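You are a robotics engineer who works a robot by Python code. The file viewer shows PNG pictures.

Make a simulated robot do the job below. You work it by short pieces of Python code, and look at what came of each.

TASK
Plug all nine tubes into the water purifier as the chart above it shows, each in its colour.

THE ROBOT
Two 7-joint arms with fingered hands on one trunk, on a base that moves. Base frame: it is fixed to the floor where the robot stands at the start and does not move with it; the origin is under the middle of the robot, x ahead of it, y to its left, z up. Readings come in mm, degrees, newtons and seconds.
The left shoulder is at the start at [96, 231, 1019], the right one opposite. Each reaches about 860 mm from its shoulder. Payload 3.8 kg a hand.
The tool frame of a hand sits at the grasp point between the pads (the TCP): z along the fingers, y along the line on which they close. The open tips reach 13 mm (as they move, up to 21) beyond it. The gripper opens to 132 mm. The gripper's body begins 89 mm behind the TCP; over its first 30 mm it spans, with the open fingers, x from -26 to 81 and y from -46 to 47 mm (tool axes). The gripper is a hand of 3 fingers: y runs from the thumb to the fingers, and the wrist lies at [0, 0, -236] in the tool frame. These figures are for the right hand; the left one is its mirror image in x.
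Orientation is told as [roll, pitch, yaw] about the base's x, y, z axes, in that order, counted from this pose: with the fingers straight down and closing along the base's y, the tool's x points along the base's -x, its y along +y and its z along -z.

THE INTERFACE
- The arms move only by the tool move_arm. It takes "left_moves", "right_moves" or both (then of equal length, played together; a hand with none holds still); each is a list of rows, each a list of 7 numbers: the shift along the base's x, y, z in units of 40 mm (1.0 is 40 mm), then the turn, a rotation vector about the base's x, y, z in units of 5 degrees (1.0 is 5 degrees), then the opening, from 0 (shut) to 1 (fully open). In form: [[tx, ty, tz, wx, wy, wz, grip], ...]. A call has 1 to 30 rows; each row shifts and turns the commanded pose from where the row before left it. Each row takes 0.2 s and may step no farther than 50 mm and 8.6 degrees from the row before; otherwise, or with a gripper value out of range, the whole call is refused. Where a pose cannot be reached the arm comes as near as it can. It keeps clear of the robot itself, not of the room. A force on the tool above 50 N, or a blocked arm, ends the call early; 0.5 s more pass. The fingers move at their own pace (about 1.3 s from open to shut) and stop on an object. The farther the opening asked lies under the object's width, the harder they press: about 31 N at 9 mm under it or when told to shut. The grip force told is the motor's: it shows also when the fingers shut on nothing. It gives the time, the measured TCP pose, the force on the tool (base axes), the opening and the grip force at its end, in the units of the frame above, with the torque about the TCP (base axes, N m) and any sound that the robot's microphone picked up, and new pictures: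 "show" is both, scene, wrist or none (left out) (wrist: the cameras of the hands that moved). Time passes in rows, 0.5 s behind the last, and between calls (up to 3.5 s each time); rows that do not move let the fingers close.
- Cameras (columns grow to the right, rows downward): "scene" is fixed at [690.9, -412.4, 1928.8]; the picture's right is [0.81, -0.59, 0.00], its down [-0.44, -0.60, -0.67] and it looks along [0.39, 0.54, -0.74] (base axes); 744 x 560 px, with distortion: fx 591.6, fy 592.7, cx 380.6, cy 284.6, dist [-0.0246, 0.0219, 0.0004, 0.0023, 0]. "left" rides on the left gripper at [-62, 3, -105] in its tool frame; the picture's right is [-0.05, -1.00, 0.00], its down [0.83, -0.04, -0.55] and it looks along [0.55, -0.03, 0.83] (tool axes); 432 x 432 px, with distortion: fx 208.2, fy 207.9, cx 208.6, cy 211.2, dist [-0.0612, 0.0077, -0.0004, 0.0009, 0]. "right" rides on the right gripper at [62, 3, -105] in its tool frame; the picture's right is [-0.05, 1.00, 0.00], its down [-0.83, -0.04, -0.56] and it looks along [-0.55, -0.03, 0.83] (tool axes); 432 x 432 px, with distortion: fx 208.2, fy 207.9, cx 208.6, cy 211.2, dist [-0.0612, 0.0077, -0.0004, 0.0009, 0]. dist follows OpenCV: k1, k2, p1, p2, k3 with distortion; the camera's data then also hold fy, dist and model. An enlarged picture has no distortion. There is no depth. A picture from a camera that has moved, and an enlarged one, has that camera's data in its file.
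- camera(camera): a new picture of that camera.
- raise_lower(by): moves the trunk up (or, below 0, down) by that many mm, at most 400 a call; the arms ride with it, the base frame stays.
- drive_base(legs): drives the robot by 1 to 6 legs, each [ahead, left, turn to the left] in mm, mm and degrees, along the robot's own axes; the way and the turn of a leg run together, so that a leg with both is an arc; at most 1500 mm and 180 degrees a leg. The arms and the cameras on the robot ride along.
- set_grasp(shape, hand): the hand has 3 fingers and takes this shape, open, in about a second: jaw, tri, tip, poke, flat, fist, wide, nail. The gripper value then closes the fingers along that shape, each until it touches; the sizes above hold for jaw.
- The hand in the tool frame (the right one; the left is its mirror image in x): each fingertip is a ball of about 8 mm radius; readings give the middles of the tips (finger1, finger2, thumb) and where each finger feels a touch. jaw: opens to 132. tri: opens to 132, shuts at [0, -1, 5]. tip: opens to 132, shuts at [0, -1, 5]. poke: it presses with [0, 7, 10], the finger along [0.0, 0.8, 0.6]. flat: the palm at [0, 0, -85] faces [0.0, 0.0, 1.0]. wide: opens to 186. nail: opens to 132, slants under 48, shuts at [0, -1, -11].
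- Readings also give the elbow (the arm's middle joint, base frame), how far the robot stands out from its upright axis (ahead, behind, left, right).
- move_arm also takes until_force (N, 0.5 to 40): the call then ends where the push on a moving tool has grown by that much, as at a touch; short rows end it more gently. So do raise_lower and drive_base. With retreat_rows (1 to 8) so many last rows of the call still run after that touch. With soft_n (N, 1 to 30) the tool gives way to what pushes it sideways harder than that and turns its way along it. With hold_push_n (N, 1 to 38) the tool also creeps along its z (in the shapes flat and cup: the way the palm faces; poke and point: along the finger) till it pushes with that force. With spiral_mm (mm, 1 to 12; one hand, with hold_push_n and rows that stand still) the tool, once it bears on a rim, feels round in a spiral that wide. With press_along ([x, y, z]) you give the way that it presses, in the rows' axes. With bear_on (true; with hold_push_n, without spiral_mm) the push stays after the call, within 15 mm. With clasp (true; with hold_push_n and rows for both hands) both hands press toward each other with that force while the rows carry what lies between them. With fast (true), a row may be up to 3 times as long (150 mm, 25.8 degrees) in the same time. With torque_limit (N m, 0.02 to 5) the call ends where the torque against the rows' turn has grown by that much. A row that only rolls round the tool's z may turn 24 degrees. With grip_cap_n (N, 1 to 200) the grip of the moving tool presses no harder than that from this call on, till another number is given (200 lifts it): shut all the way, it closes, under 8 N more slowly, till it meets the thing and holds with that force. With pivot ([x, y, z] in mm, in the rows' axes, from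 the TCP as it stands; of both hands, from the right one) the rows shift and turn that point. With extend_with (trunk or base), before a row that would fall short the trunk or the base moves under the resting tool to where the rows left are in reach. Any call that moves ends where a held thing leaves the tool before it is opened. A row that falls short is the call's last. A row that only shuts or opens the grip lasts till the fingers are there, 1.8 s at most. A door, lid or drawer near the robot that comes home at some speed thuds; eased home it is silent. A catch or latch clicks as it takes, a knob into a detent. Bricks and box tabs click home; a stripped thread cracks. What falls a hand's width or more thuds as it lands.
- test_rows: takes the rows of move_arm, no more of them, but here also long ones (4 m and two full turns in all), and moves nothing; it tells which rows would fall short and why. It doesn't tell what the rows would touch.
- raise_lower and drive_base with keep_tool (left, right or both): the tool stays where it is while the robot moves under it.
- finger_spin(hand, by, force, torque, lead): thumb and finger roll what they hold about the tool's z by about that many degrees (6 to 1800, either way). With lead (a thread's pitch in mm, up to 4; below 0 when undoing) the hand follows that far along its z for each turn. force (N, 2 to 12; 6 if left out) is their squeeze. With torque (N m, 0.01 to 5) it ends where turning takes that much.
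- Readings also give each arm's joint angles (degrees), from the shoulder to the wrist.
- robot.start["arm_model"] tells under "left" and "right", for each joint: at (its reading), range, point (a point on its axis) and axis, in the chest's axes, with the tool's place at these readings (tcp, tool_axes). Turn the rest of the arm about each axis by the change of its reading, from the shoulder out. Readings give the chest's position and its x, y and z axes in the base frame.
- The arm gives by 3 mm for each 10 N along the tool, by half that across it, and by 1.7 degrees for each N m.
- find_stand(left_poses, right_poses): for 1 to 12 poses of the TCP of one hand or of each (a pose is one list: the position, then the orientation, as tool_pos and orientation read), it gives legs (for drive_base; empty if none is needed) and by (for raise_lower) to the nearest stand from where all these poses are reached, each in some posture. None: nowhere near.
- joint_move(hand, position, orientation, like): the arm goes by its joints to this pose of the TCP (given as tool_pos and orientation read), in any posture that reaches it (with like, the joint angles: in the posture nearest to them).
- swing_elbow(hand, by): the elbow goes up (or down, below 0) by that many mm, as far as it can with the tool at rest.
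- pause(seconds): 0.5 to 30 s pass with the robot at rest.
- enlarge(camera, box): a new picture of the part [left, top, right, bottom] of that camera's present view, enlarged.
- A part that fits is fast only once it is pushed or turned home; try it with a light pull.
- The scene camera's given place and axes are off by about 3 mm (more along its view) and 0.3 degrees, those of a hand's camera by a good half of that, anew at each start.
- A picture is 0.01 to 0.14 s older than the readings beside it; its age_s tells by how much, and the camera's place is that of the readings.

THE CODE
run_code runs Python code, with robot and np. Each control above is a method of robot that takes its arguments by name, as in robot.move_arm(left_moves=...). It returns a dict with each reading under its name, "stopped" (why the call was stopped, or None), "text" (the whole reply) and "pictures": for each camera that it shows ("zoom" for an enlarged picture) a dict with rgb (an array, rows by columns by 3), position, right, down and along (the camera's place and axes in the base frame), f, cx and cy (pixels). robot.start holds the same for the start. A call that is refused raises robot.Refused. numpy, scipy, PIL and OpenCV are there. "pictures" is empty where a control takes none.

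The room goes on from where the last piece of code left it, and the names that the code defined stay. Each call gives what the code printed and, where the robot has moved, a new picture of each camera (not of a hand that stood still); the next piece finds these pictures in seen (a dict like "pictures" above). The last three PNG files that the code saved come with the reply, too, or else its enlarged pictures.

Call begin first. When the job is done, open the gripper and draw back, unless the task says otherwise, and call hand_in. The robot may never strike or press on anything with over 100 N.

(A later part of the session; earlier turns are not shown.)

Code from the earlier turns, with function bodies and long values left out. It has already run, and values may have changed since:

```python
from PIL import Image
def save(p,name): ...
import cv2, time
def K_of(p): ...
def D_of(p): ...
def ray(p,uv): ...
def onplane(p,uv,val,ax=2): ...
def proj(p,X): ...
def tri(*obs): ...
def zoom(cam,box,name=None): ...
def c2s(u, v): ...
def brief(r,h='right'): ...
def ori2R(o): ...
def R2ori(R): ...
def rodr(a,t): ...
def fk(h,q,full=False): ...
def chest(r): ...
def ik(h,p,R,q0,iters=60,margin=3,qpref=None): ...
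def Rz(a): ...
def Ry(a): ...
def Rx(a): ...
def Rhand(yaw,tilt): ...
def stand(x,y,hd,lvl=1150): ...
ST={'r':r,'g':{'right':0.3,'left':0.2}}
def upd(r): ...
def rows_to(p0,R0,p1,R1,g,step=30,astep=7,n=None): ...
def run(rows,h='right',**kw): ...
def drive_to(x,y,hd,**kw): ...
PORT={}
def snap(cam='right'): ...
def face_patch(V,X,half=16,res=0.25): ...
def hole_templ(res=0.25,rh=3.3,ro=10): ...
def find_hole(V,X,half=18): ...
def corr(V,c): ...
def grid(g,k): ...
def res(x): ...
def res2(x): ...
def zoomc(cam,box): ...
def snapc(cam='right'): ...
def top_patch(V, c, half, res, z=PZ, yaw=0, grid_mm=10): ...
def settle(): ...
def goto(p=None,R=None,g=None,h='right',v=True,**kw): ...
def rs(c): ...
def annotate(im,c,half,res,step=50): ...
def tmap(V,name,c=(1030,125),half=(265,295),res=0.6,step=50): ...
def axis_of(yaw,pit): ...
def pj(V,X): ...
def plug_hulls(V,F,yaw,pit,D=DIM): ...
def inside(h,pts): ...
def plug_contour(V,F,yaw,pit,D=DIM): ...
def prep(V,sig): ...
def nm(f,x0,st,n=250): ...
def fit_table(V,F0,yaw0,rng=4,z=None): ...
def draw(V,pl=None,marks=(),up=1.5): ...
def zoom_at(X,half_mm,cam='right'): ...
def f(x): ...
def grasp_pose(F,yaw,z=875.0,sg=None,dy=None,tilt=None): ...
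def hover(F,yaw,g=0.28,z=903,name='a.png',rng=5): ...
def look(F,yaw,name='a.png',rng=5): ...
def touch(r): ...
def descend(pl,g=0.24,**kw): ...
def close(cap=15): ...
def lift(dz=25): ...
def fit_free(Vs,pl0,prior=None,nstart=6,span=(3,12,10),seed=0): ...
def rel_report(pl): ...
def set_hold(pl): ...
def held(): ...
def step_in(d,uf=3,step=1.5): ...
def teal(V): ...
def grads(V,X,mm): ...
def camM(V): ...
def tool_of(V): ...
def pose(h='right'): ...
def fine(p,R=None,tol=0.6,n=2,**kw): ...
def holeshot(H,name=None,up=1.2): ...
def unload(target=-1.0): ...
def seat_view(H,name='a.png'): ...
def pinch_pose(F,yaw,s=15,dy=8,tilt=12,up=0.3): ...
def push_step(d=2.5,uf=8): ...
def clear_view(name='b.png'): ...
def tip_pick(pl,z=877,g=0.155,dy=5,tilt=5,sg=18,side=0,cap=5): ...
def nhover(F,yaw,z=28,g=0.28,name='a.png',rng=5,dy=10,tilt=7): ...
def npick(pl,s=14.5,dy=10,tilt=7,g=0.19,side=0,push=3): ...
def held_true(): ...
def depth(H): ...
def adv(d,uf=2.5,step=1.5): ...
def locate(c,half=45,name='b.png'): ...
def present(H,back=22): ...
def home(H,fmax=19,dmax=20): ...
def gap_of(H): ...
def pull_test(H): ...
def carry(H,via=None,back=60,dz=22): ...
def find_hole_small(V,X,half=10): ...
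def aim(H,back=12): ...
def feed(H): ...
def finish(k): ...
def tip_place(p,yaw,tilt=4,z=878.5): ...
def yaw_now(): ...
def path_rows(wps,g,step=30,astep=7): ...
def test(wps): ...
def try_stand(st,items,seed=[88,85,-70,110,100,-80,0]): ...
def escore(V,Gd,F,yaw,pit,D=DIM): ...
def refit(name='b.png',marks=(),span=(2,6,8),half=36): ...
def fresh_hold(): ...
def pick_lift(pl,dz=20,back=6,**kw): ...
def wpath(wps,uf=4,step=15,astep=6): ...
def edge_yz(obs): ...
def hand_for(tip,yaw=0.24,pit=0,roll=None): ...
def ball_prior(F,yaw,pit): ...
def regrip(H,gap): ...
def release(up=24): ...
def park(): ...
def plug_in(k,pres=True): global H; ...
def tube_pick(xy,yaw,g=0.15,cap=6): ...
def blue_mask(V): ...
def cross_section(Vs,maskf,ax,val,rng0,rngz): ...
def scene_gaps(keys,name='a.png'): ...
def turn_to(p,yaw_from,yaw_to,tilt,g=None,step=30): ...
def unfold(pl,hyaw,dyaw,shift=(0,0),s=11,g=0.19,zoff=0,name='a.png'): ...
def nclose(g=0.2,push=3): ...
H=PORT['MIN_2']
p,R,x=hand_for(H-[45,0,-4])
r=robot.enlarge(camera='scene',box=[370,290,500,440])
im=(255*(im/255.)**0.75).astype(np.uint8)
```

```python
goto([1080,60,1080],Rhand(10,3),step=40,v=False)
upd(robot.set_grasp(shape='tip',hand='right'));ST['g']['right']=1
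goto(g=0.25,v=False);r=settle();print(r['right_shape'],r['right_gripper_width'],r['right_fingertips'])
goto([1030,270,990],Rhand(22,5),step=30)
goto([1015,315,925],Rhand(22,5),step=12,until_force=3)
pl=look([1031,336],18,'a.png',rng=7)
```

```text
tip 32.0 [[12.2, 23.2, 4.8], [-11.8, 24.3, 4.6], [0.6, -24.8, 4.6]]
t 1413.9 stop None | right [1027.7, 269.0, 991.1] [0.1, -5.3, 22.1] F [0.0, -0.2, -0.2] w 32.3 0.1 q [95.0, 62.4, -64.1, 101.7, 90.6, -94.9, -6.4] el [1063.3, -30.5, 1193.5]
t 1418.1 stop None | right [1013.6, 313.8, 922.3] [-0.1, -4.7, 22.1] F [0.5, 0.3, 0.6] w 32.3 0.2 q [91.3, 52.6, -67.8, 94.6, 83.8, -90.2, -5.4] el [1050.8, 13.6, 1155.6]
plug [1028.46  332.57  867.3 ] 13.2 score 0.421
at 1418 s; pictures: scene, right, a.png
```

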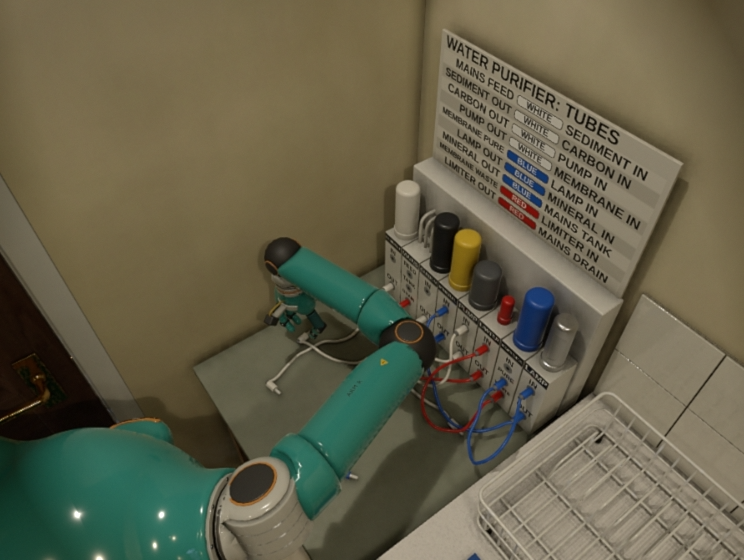

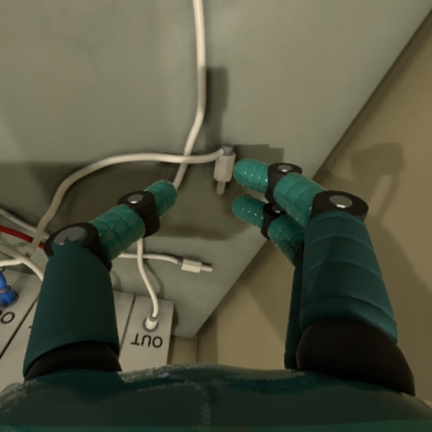

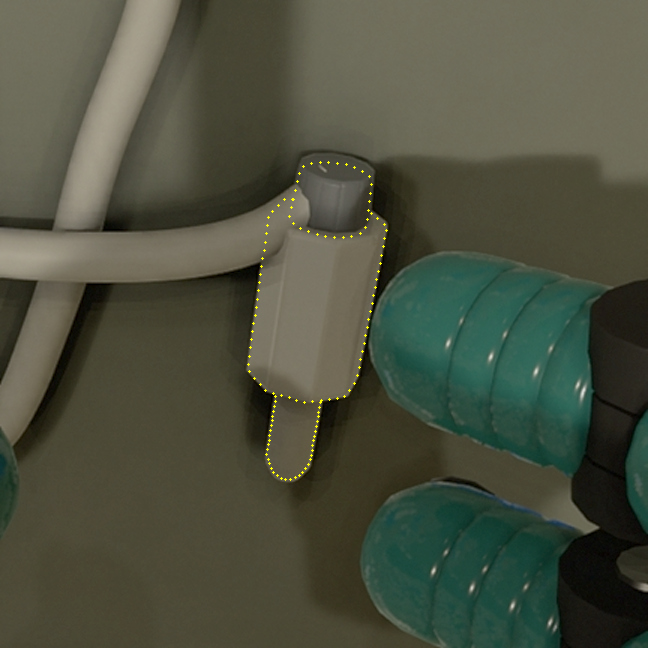

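```python
tip_pick(pl,z=876.5,g=0.155,dy=0,tilt=3,sg=7)
Z=zoom_at(pl[0]-10*axis_of(pl[1],0),42);Image.fromarray(draw(Z,pl)).save('a.png')
```

```text
t 1423.7 stop None | right [1020.3, 329.5, 875.4] [-0.1, -2.6, 13.7] F [1.3, 0.7, 1.3] w 20.1 0.0 q [88.6, 47.8, -70.2, 86.3, 82.2, -86.5, -1.2] el [1044.4, 30.6, 1131.8]
t 1426.1 stop None | right [1020.4, 329.4, 875.0] [0.0, -2.6, 13.7] F [-0.3, 0.9, 0.9] w 7.0 3.6 q [88.6, 47.9, -70.2, 86.3, 82.2, -86.4, -1.2] el [1043.5, 28.8, 1132.4]
[[12.5, 14.9, 4.8], [-12.2, 7.4, 4.7], [0.4, -12.1, 3.3]] ['right_touch: [[11.4, 8.7, 4.6], [-10.7, 5.2, -2.6], [1.7, -5.9, 1.4]]']
at 1426 s; pictures: scene, right, a.png
```

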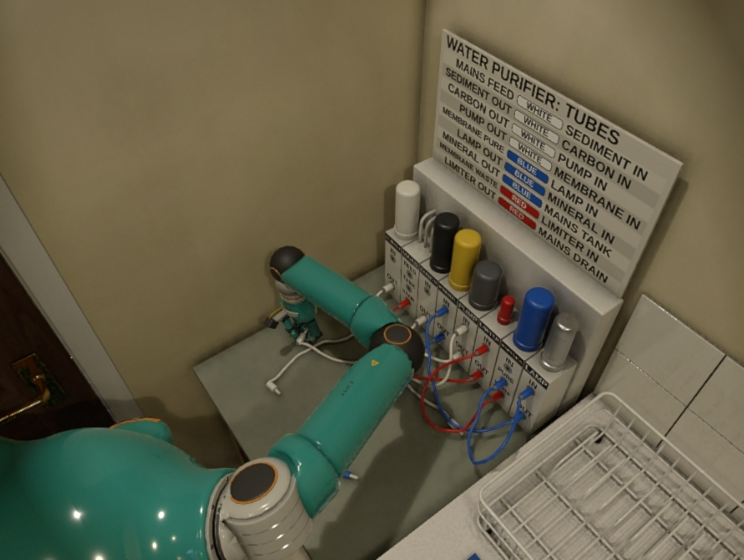

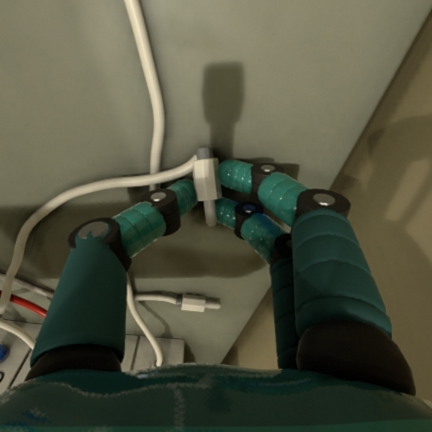

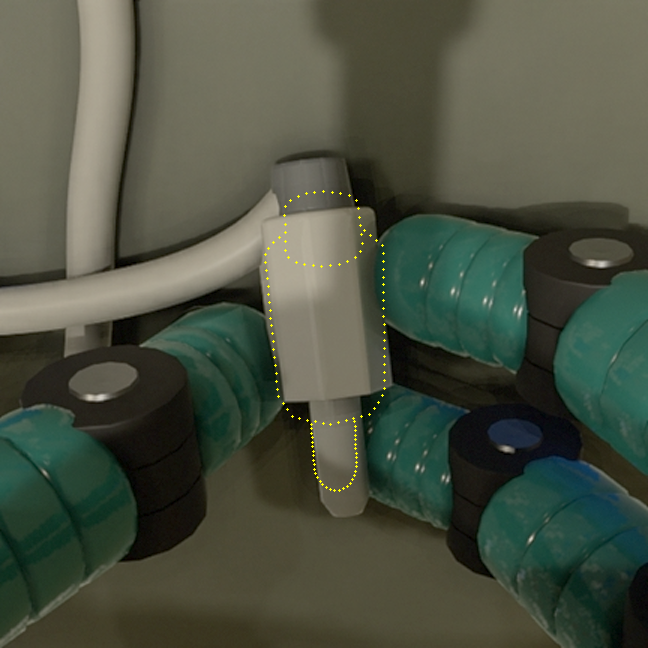

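```python
goto(pose()[0]+[0,-3,18],step=5,v=False)
s=wpath([([1000,290,895],50,3),([985,255,895],90,3),([972,222,892],128,3)],uf=3,step=12)
print(touch(ST['r']))
```

```text
t 1433.3 stop None | right [969.1, 222.0, 890.0] [-0.1, -3.4, 128.2] F [-1.1, 0.3, 0.3] w 6.7 3.9 q [83.7, 66.7, -69.0, 116.0, 87.2, -81.7, -105.1] el [1067.5, -71.9, 1154.3]
[-0.19, -0.25, -0.24]
['right_touch: [[10.1, 9.5, 5.1], [-9.4, 6.0, -3.4], [1.9, -4.8, 2.0]]']
at 1433 s; pictures: scene, right
```

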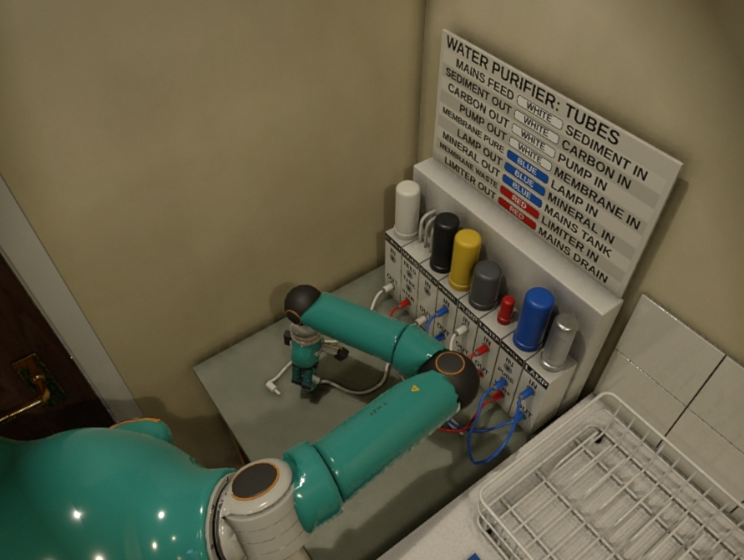

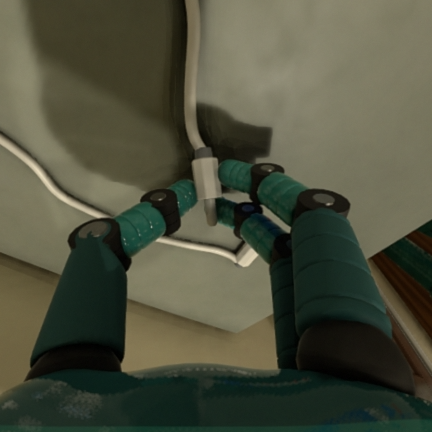

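```python
goto([970,222,876],step=2,until_force=2.5);print(touch(ST['r']))
goto(g=0.17,v=False);goto(pose()[0]+[0,0,60],step=8,v=False)
upd(robot.set_grasp(shape='nail',hand='right'));ST['g']['right']=1
goto(g=0.3,v=False)
goto([978,212,900],Rhand(135,7),step=10)
pl=look([966,228],128,'a.png',rng=8)
```

```text
t 1435.9 stop None | right [967.1, 223.0, 875.0] [-0.1, -3.3, 128.2] F [-0.3, 0.7, 1.8] w 6.8 3.6 q [82.2, 66.0, -69.7, 115.8, 85.4, -80.5, -104.9] el [1066.4, -70.6, 1146.1]
['right_touch: [[11.2, 8.8, 5.0], [-10.5, 5.1, -3.6], [1.9, -5.2, 2.2]]']
t 1446.1 stop None | right [978.7, 213.6, 899.4] [0.2, -6.5, 135.1] F [-0.2, -0.5, 0.8] w 39.3 0.2 q [81.8, 70.4, -66.9, 115.9, 90.7, -79.3, -116.4] el [1066.7, -93.7, 1161.4]
plug [964.85 220.22 867.3 ] 134.8 score 0.119
at 1446 s; pictures: scene, right, a.png
```

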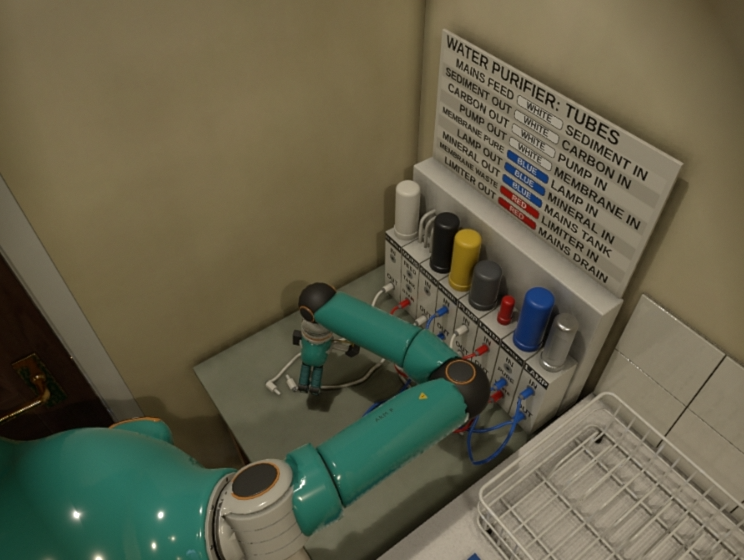

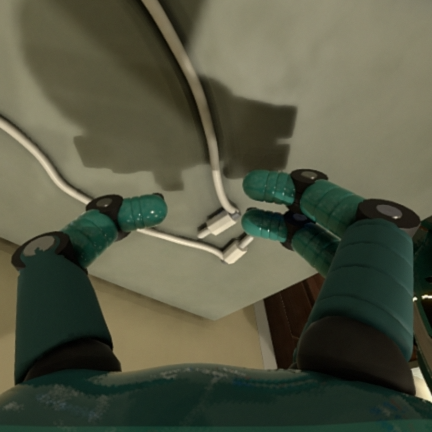

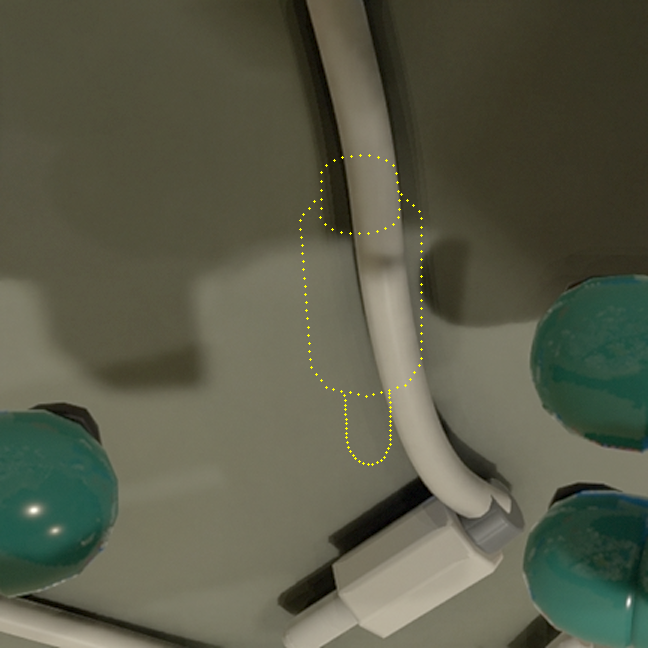

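```python
goto([955,235,915],Rhand(110,7),step=10)
locate([935,250],55,'b.png')
pl=look([943,255],85,'a.png',rng=9)
```

```text
t 1447.8 stop None | right [953.8, 234.5, 914.4] [-0.1, -7.3, 110.1] F [0.2, -0.6, 0.4] w 39.3 0.1 q [84.0, 67.2, -65.9, 119.0, 87.6, -80.4, -84.3] el [1069.3, -75.1, 1159.5]
plug [935.11 253.68 867.3 ] 84.8 score 0.335
at 1448 s; pictures: scene, right, b.png, a.png
```

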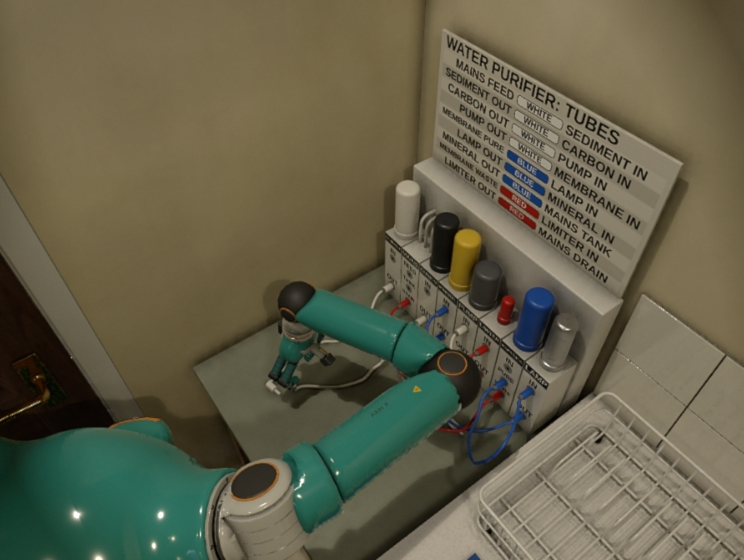

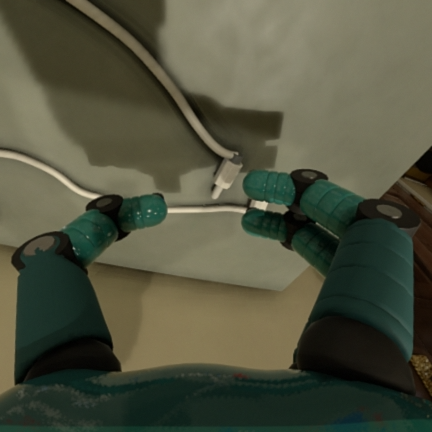

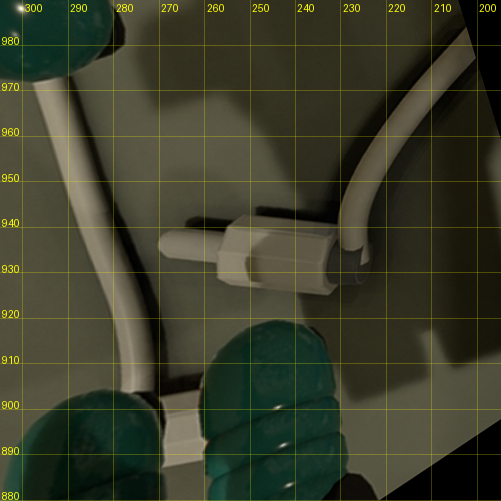

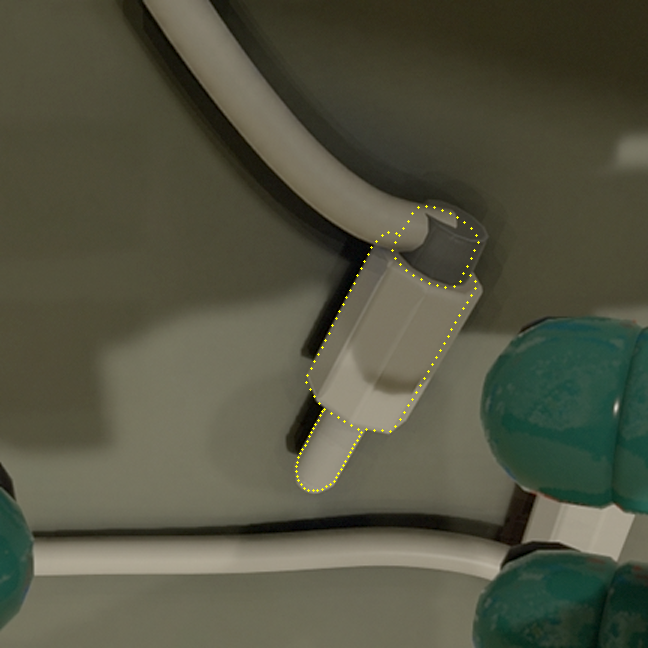

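```python
goto([972,210,895],Rhand(140,1.5),g=0.17,step=10,v=False)
tube_pick([971,211],140,g=0.15,cap=6)
goto(pose()[0]+[0,0,4],step=3,v=False)
s=wpath([([966,180,863],148,1.5),([964,145,863],158,1.5)],uf=3,step=8)
```

```text
down [971.89 210.9  857.49] []
w 0.2 6.3 [[11.6, 5.3, -11.1], [-12.2, 5.3, -9.7], [0.2, -12.6, -12.3]] ['right_touch: [[11.6, 5.4, -3.1], [-10.5, 4.8, -2.2], [4.3, -8.8, -2.9]]']
t 1462.1 stop None | right [963.0, 145.9, 860.7] [0.0, -1.2, 157.7] F [0.4, 0.1, -0.5] w 0.2 5.9 q [77.3, 76.6, -70.7, 127.9, 83.3, -78.3, -132.8] el [1064.0, -134.0, 1160.5]
[0.09, 0.27, 0.06]
at 1462 s; pictures: scene, right
```

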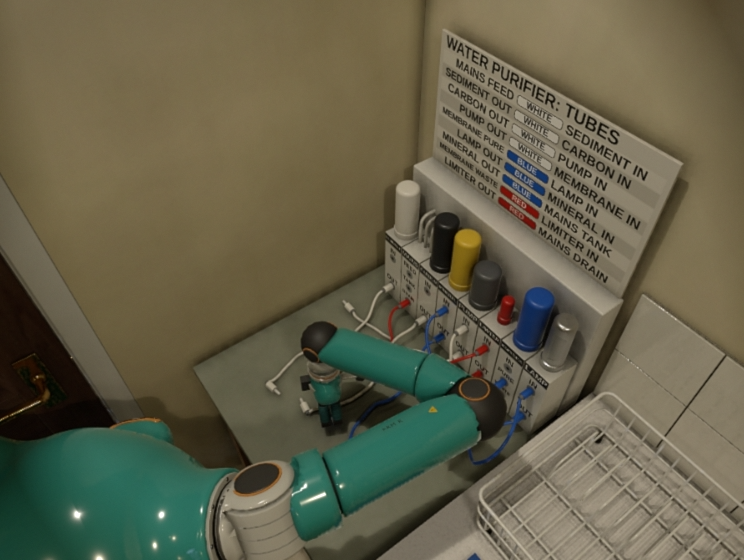

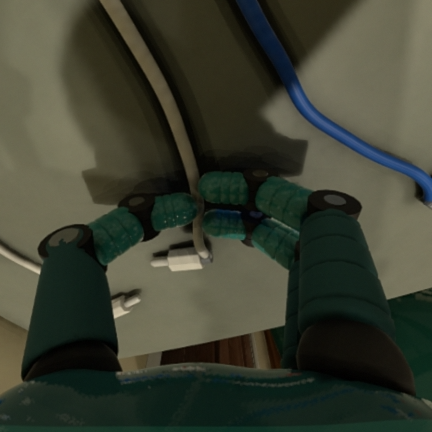

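```python
goto(pose()[0]+[8,-2,-3],step=3,v=False)
run([[0,0,0,0,0,0,0.17]]*3);settle();goto(pose()[0]+[0,0,35],step=8,v=False)
turn_to([930,160,905],158,100,7,g=0.3)
locate([925,165],55,'b.png')
pl=look([928,185],75,'a.png',rng=9)
```

```text
plug [937.52 190.42 867.3 ] 66.9 score 0.126
at 1470 s; pictures: scene, right, b.png, a.png
```

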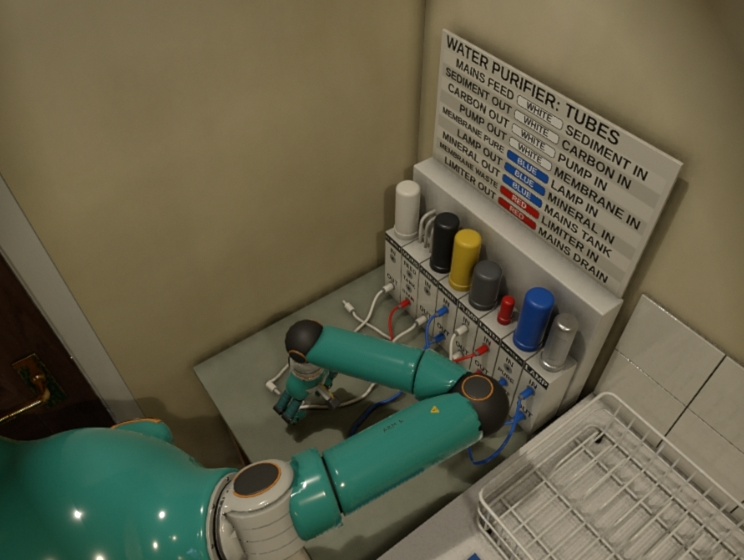

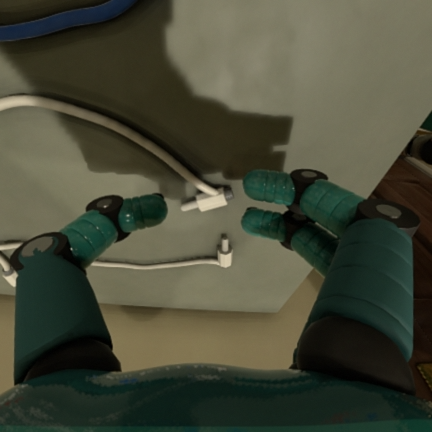

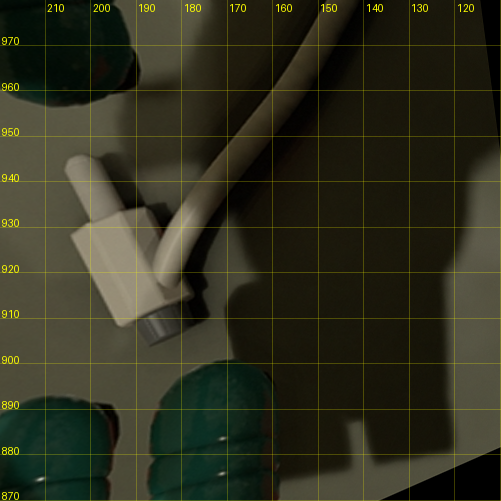

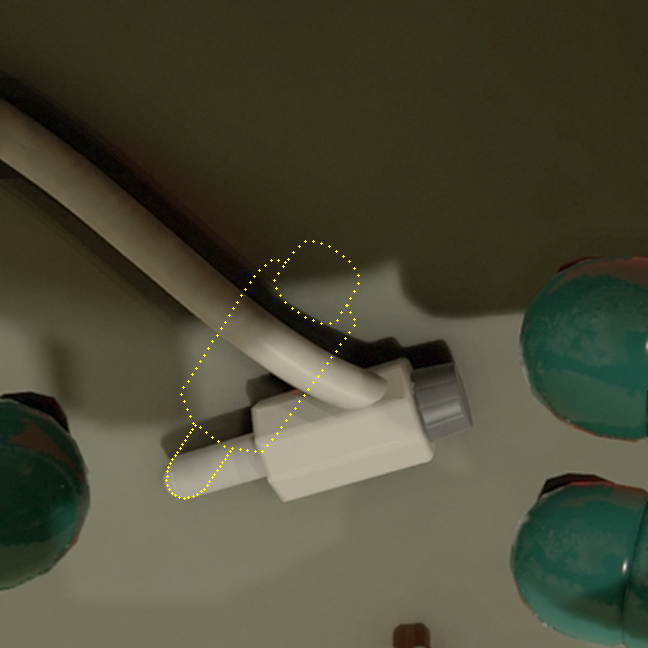

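```python
goto([925,190,895],Rhand(45,5),g=0.25,step=10,v=False)
pl=look([931,195],27,'a.png',rng=7)
locate([925,185],45,'b.png')
```

```text
plug [933.26 196.43 867.3 ] 27.2 score 0.408
at 1472 s; pictures: scene, right, a.png, b.png
```

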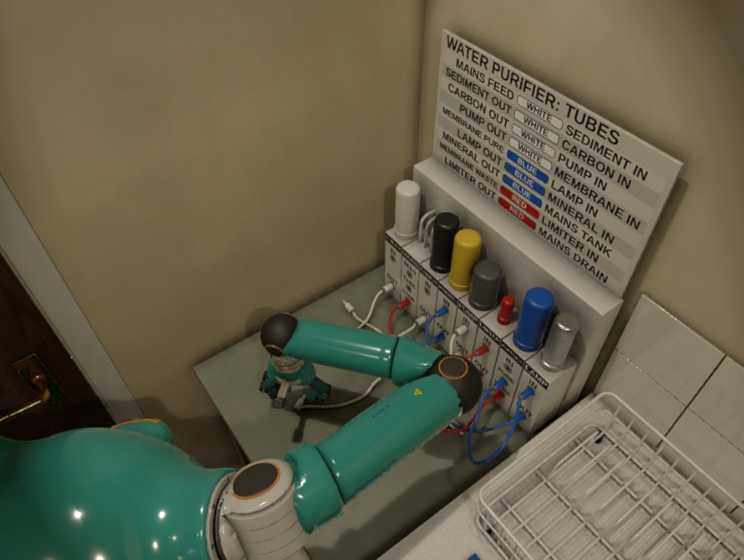

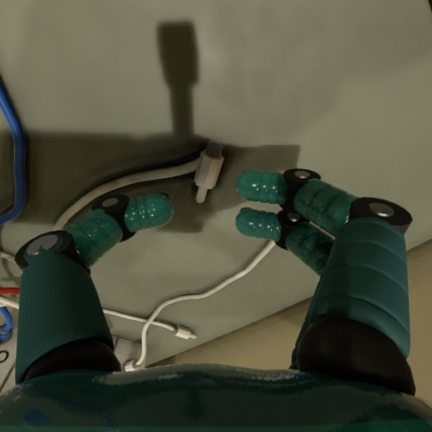

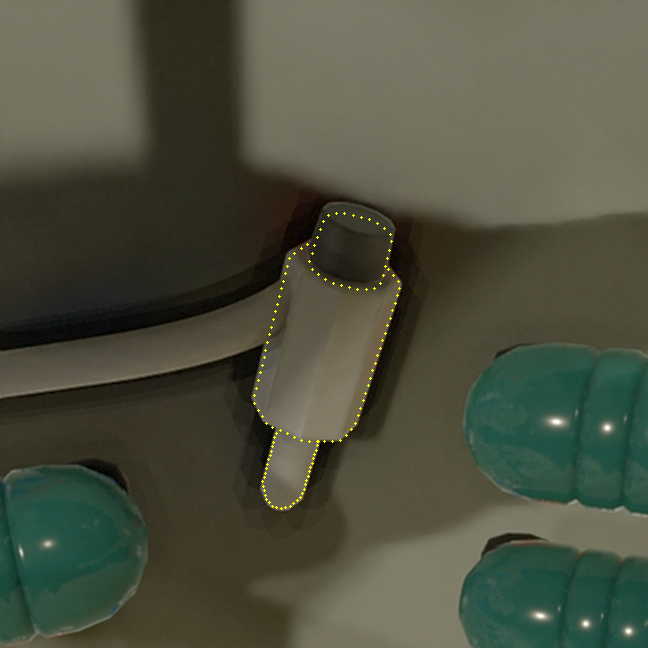

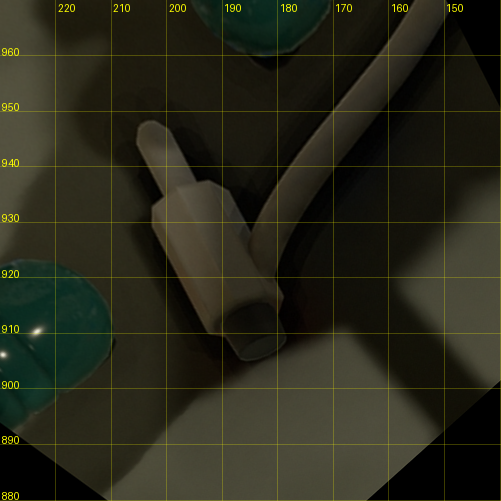

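```python
def grab_front(pl,hyaw,s=-2,g=0.17,zoff=0,side=0):
    R=Rhand(hyaw,1.5);f=lambda pl:pl[0]-s*axis_of(pl[1],0)+Rz(pl[1])@[0,side,0];c=f(pl)
    goto([c[0],c[1],882.+zoff],R,g=g,v=False);pl=look(pl[0],pl[1],None,rng=3);pc,Rc=tool_of(ST['Z'])
    c=f(pl);run(rows_to(pc,Rc,[c[0],c[1],875.+zoff],R,g));settle()
    r=run([[0,0,-2/40,0,0,0,g]]*12,until_force=2.5);r=settle();z0=pose()[0][2];print('down z %.1f'%z0,touch(r))
    if z0>865+zoff:print('TOO HIGH');return None
    run([[0,0,0,0,0,0,0]]*6,grip_cap_n=5);r=settle();print('w',r['right_gripper_width'],touch(r));return pl
def swing(pl,hyaw,dyaw,shift=(0,0),lift=14):
    piv=pl[0]-25*axis_of(pl[1],0);p0=pose()[0]+[0,0,lift];goto(p0,step=4,v=False);sh=np.array([shift[0],shift[1],0.])
    n=max(1,int(abs(dyaw)//15));wps=[(piv+Rz(dyaw*(i+1)/n)@(p0-piv)+sh*min(1,1.5*(i+1)/n),Rhand(hyaw+dyaw*(i+1)/n,1.5)) for i in range(n)]
    r=run(path_rows(wps,0,10,6),until_force=3);print(r['stopped'],r['right_force']);settle()
    return piv+sh+25*axis_of(pl[1]+dyaw,0),pl[1]+dyaw
pl2=grab_front(pl,35,s=-2,side=1)
if pl2 is not None:
    Fy=swing(pl2,35,110,shift=(-5,-25));print(Fy)
```

```text
plug [932.35 195.7  867.3 ] 27.3 score 0.43
down z 858.3 []
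w 0.1 []
None [0.1, 0.1, -0.2]
(array([886.77, 176.22, 867.3 ]), np.float64(137.25637080505564))
at 1489 s; pictures: scene, right, 2581_zoom.png
```

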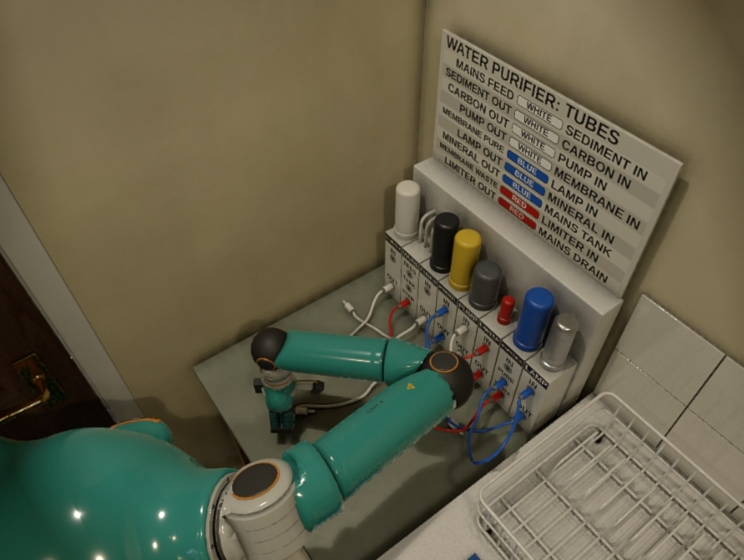

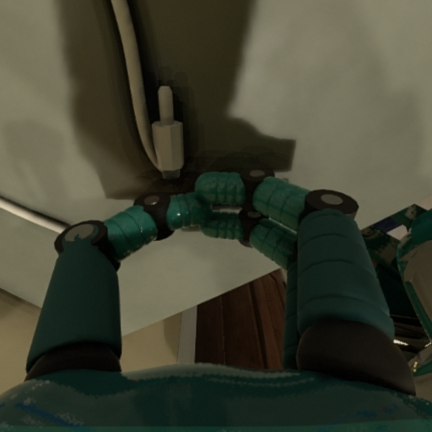

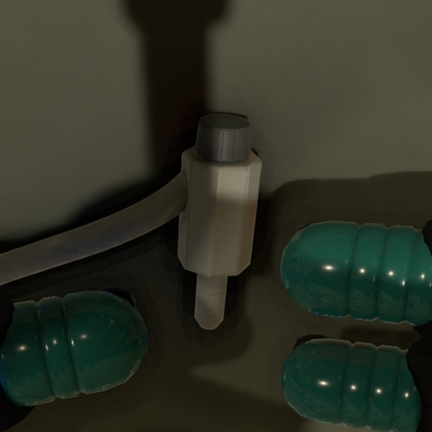

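```python
goto([935,150,915],Rhand(145,3),g=0.3,step=10,v=False)
locate([950,150],70,'b.png')
```

```text
at 1494 s; pictures: scene, right, b.png
```

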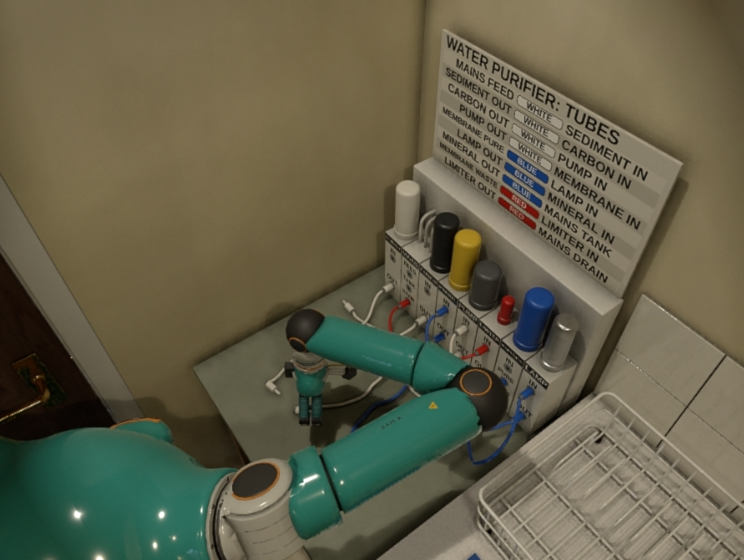

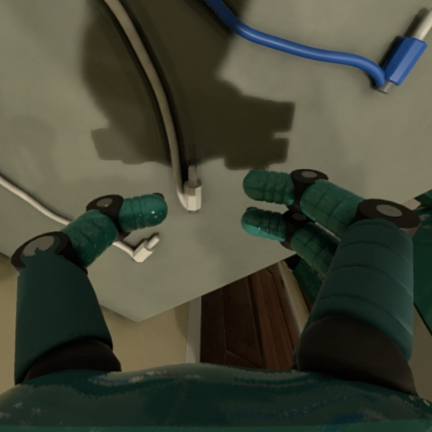

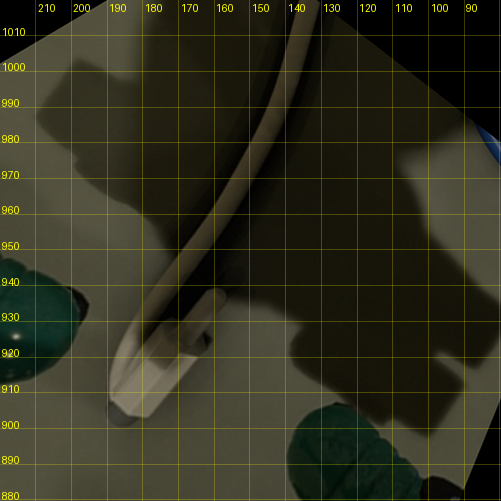

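```python
goto([970,153,890],Rhand(150,1.5),g=0.17,step=10,v=False)
tube_pick([970,153],150,g=0.15,cap=8)
p=pose()[0]
s=wpath([([p[0]-5,p[1]+3,885],150,1.5),([p[0]-12,p[1]+6,922],150,-4)],uf=3,step=6)
V_=zoomc('scene',[255,340,385,440]);Image.fromarray((255*(V_['rgb']/255.)**0.75).astype(np.uint8)).save('a.png')
```

```text
down [970.32 153.8  857.98] []
w 0.2 7.8 [[12.3, 5.3, -10.3], [-12.7, 4.8, -11.0], [0.3, -11.2, -11.7]] ['right_touch: [[11.9, 5.5, -3.3], -, [2.6, -9.0, -3.1]]']
t 1506.3 stop None | right [959.7, 158.8, 920.2] [0.1, 4.0, 150.2] F [0.6, -0.5, -0.7] w 0.2 8.6 q [87.2, 74.3, -69.1, 128.9, 89.1, -88.1, -120.3] el [1066.3, -104.2, 1181.9]
[0.56, -0.1, -0.67]
at 1506 s; pictures: scene, right, a.png
```

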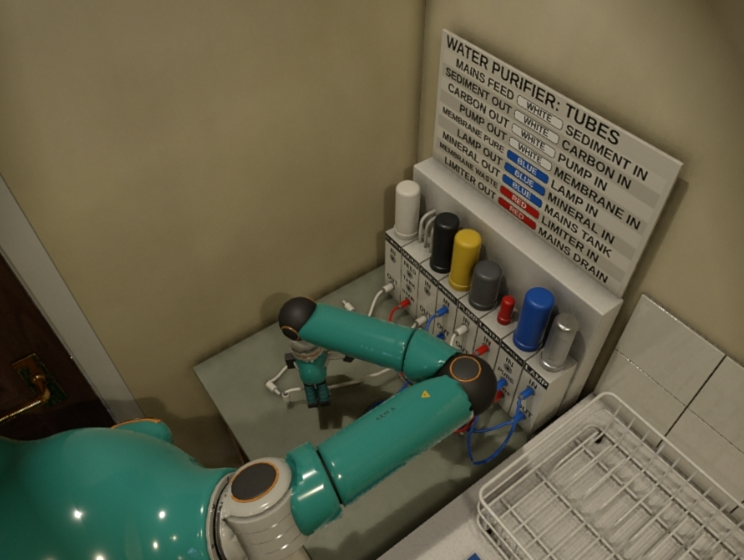

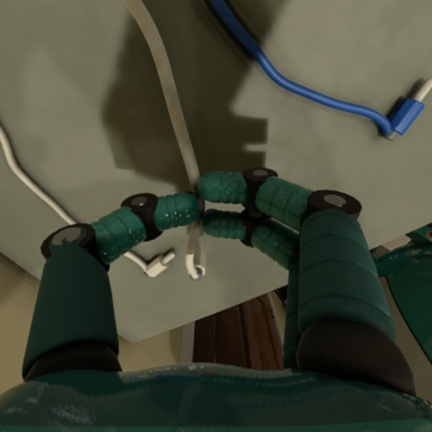

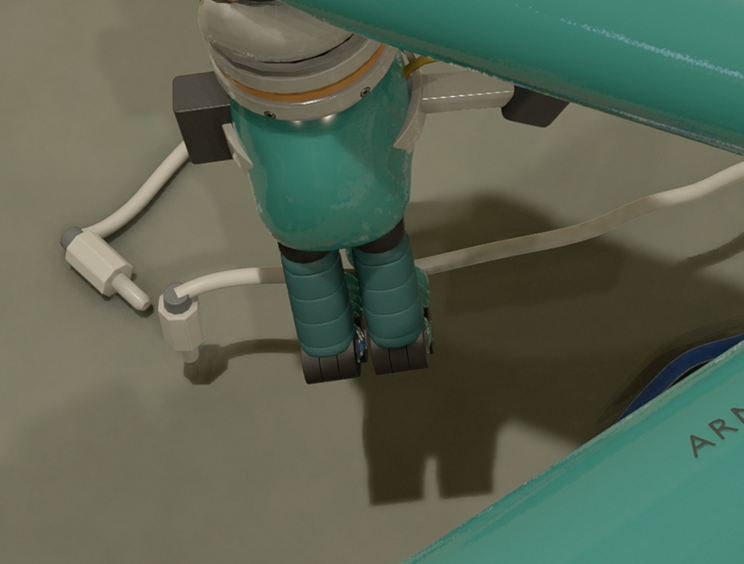

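```python
s=wpath([([948,158,918],152,-4)],uf=3,step=6)
s=wpath([([950,156,905],152,-4),([958,149,898],152,-3),([967,141,888],152,-1),([974,134,874],152,1.5),([976,132,862],152,1.5)],uf=3,step=5)
V_=zoomc('scene',[255,340,385,440]);Image.fromarray((255*(V_['rgb']/255.)**0.75).astype(np.uint8)).save('a.png')
```

```text
t 1508.0 stop stopped in row 2 (right hand): the force on the tool changed by as much as was asked; the commanded pose now lies on the row's line, as far along as the tool got | right [952.9, 158.5, 919.3] [0.0, 4.2, 151.3] F [2.9, -0.5, -0.6] w 0.2 8.4 q [87.0, 73.7, -69.2, 129.9, 88.4, -88.2, -120.0] el [1066.8, -102.2, 1182.7]
[2.4, -0.72, -0.44]
t 1512.5 stop None | right [974.5, 130.9, 863.3] [-0.3, -1.7, 152.0] F [-1.5, -1.1, 0.5] w 0.2 7.8 q [76.2, 80.8, -70.5, 128.6, 84.1, -76.0, -130.4] el [1058.4, -154.0, 1165.5]
[-0.2, 0.43, 0.16]
at 1512 s; pictures: scene, right, a.png
```

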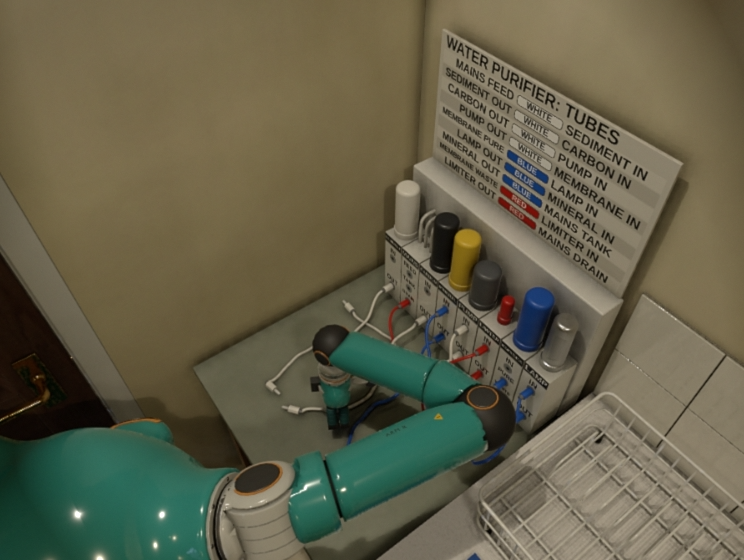

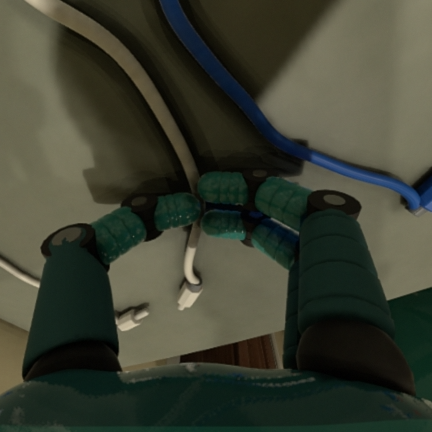

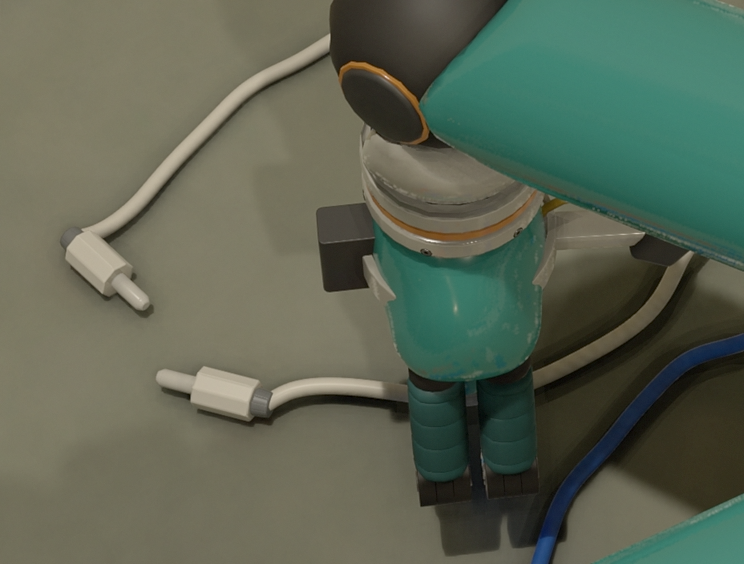

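```python
goto(pose()[0]+[0,0,-4],step=3,v=False)
run([[0,0,0,0,0,0,0.15]]*3);settle();goto(pose()[0]+[0,0,35],step=8,v=False)
goto([912,168,905],Rhand(140,7),g=0.3,step=10,v=False)
locate([905,180],55,'b.png')
pl=look([897,188],128,'a.png',rng=9)
```

```text
plug [891.16 191.54 867.3 ] 119.2 score 0.244
at 1520 s; pictures: scene, right, b.png, a.png
```

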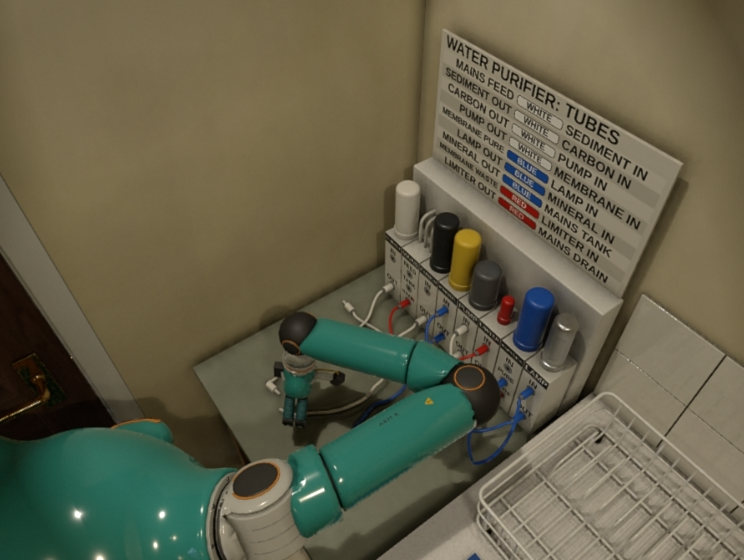

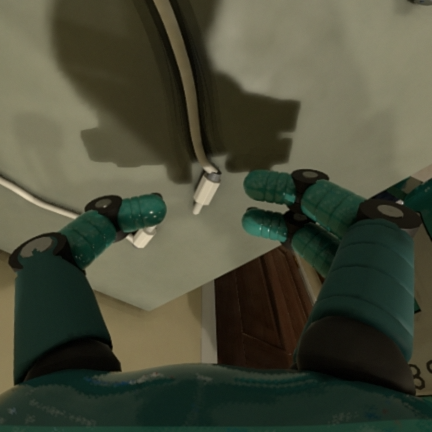

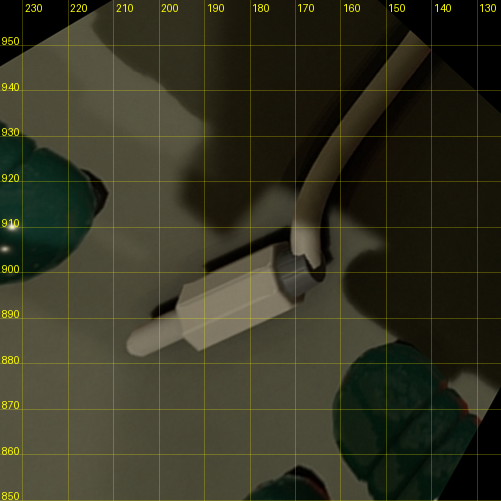

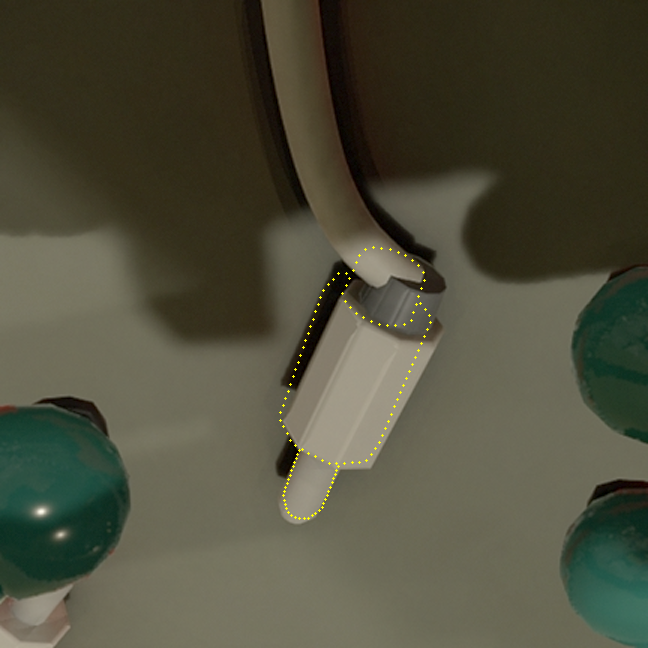

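```python
pl=look([889.5,192],112,None,rng=3)
pl=nhover(pl[0],pl[1],dy=10,rng=3,name='a.png')
g=pick_lift(pl,dy=10,s=13.5,g=0.19)
```

```text
plug [890.15 191.94 867.3 ] 114.8 score 0.399
t 1521.4 stop None | right [898.5, 172.8, 881.7] [0.1, -7.3, 124.7] F [-0.3, 0.1, 0.1] w 37.6 0.1 q [80.0, 72.3, -68.9, 135.1, 82.9, -76.4, -88.2] el [1064.4, -106.2, 1156.7]
plug [890.46 193.45 867.3 ] 115.0 score 0.337
plug [889.69 194.03 867.3 ] 114.9 score 0.35
down z 860.5 (want 857.4) [-0.13, 0.13, 0.3] ['right_touch: [[16.1, 15.7, -3.0], -, -]']
w 7.6 22.2 [[11.9, 9.9, -10.6], [-11.7, 9.7, -10.6], [0.4, -13.0, -11.8]] ['right_touch: [[9.2, 5.9, -10.8], [-10.0, 5.9, -8.9], [-1.1, -8.0, -10.1]]']
held [893.71 186.05 888.79] yaw 115.2 pitch 1.0 score 0.220 rel yaw -9.5 moved [ 2.62 -0.3   1.22]
   rear s 30.6 left 8.2 up -0.6  r 8.2
   front s 7.5 left 11.8 up 1.7  r 12.0
   thumb s 15.7 left -12.5 up 1.8  r 12.7
at 1532 s; pictures: scene, right, a.png, b.png
```

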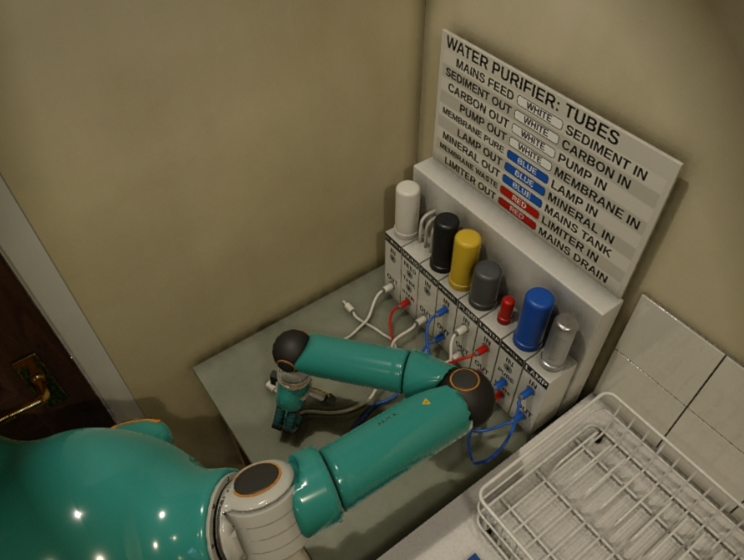

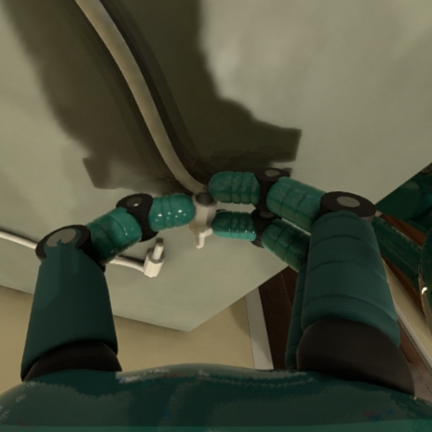

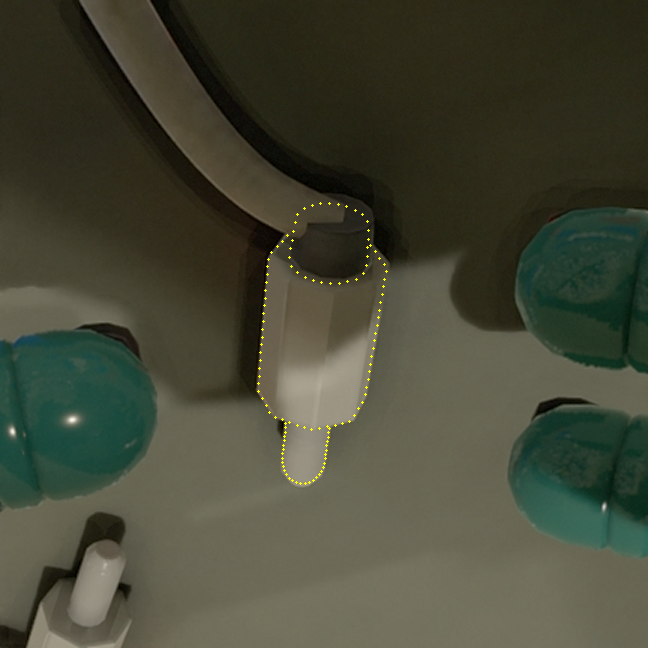

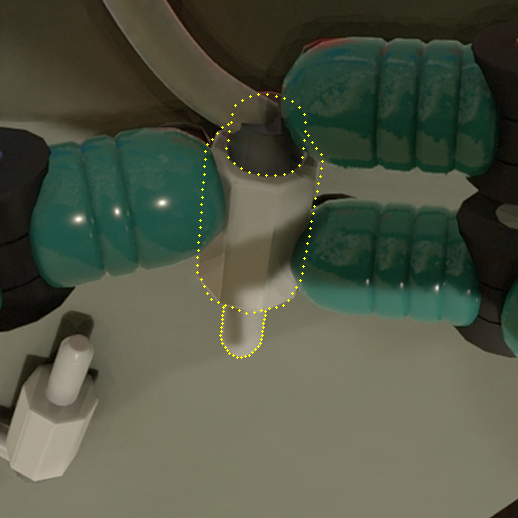

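```python
H=PORT['MEMB_2'];p,R,x=hand_for(H-[45,0,-14]);print(p,x)
wp=[([950,150,930],110,7),([1020,110,985],80,7),([1075,70,1010],40,7)]
test([(a,Rhand(b,c)) for a,b,c in wp]+[(p,R)])
s=wpath(wp,uf=3)
print(touch(ST['r']))
```

```text
[1177.06  -44.73  995.59] [9.66 5.78]
every row is in reach
right fingertips at the last pose, as now bent (base frame): [[1161.0, -37.0, 1004.0], [1184.0, -34.0, 1006.0], [1177.0, -59.0, 1006.0]]
t 1542.5 stop None | right [1073.4, 69.2, 1009.3] [0.1, -6.8, 40.1] F [-0.7, -0.6, 0.2] w 6.8 22.2 q [81.7, 103.5, -57.6, 123.5, 101.5, -82.8, -42.1] el [1008.6, -243.5, 1247.4]
[-0.38, 0.0, 0.27]
['right_touch: [[8.3, 6.4, -11.3], [-10.0, 5.1, -7.8], [-0.8, -8.3, -10.5]]']
at 1542 s; pictures: scene, right
```

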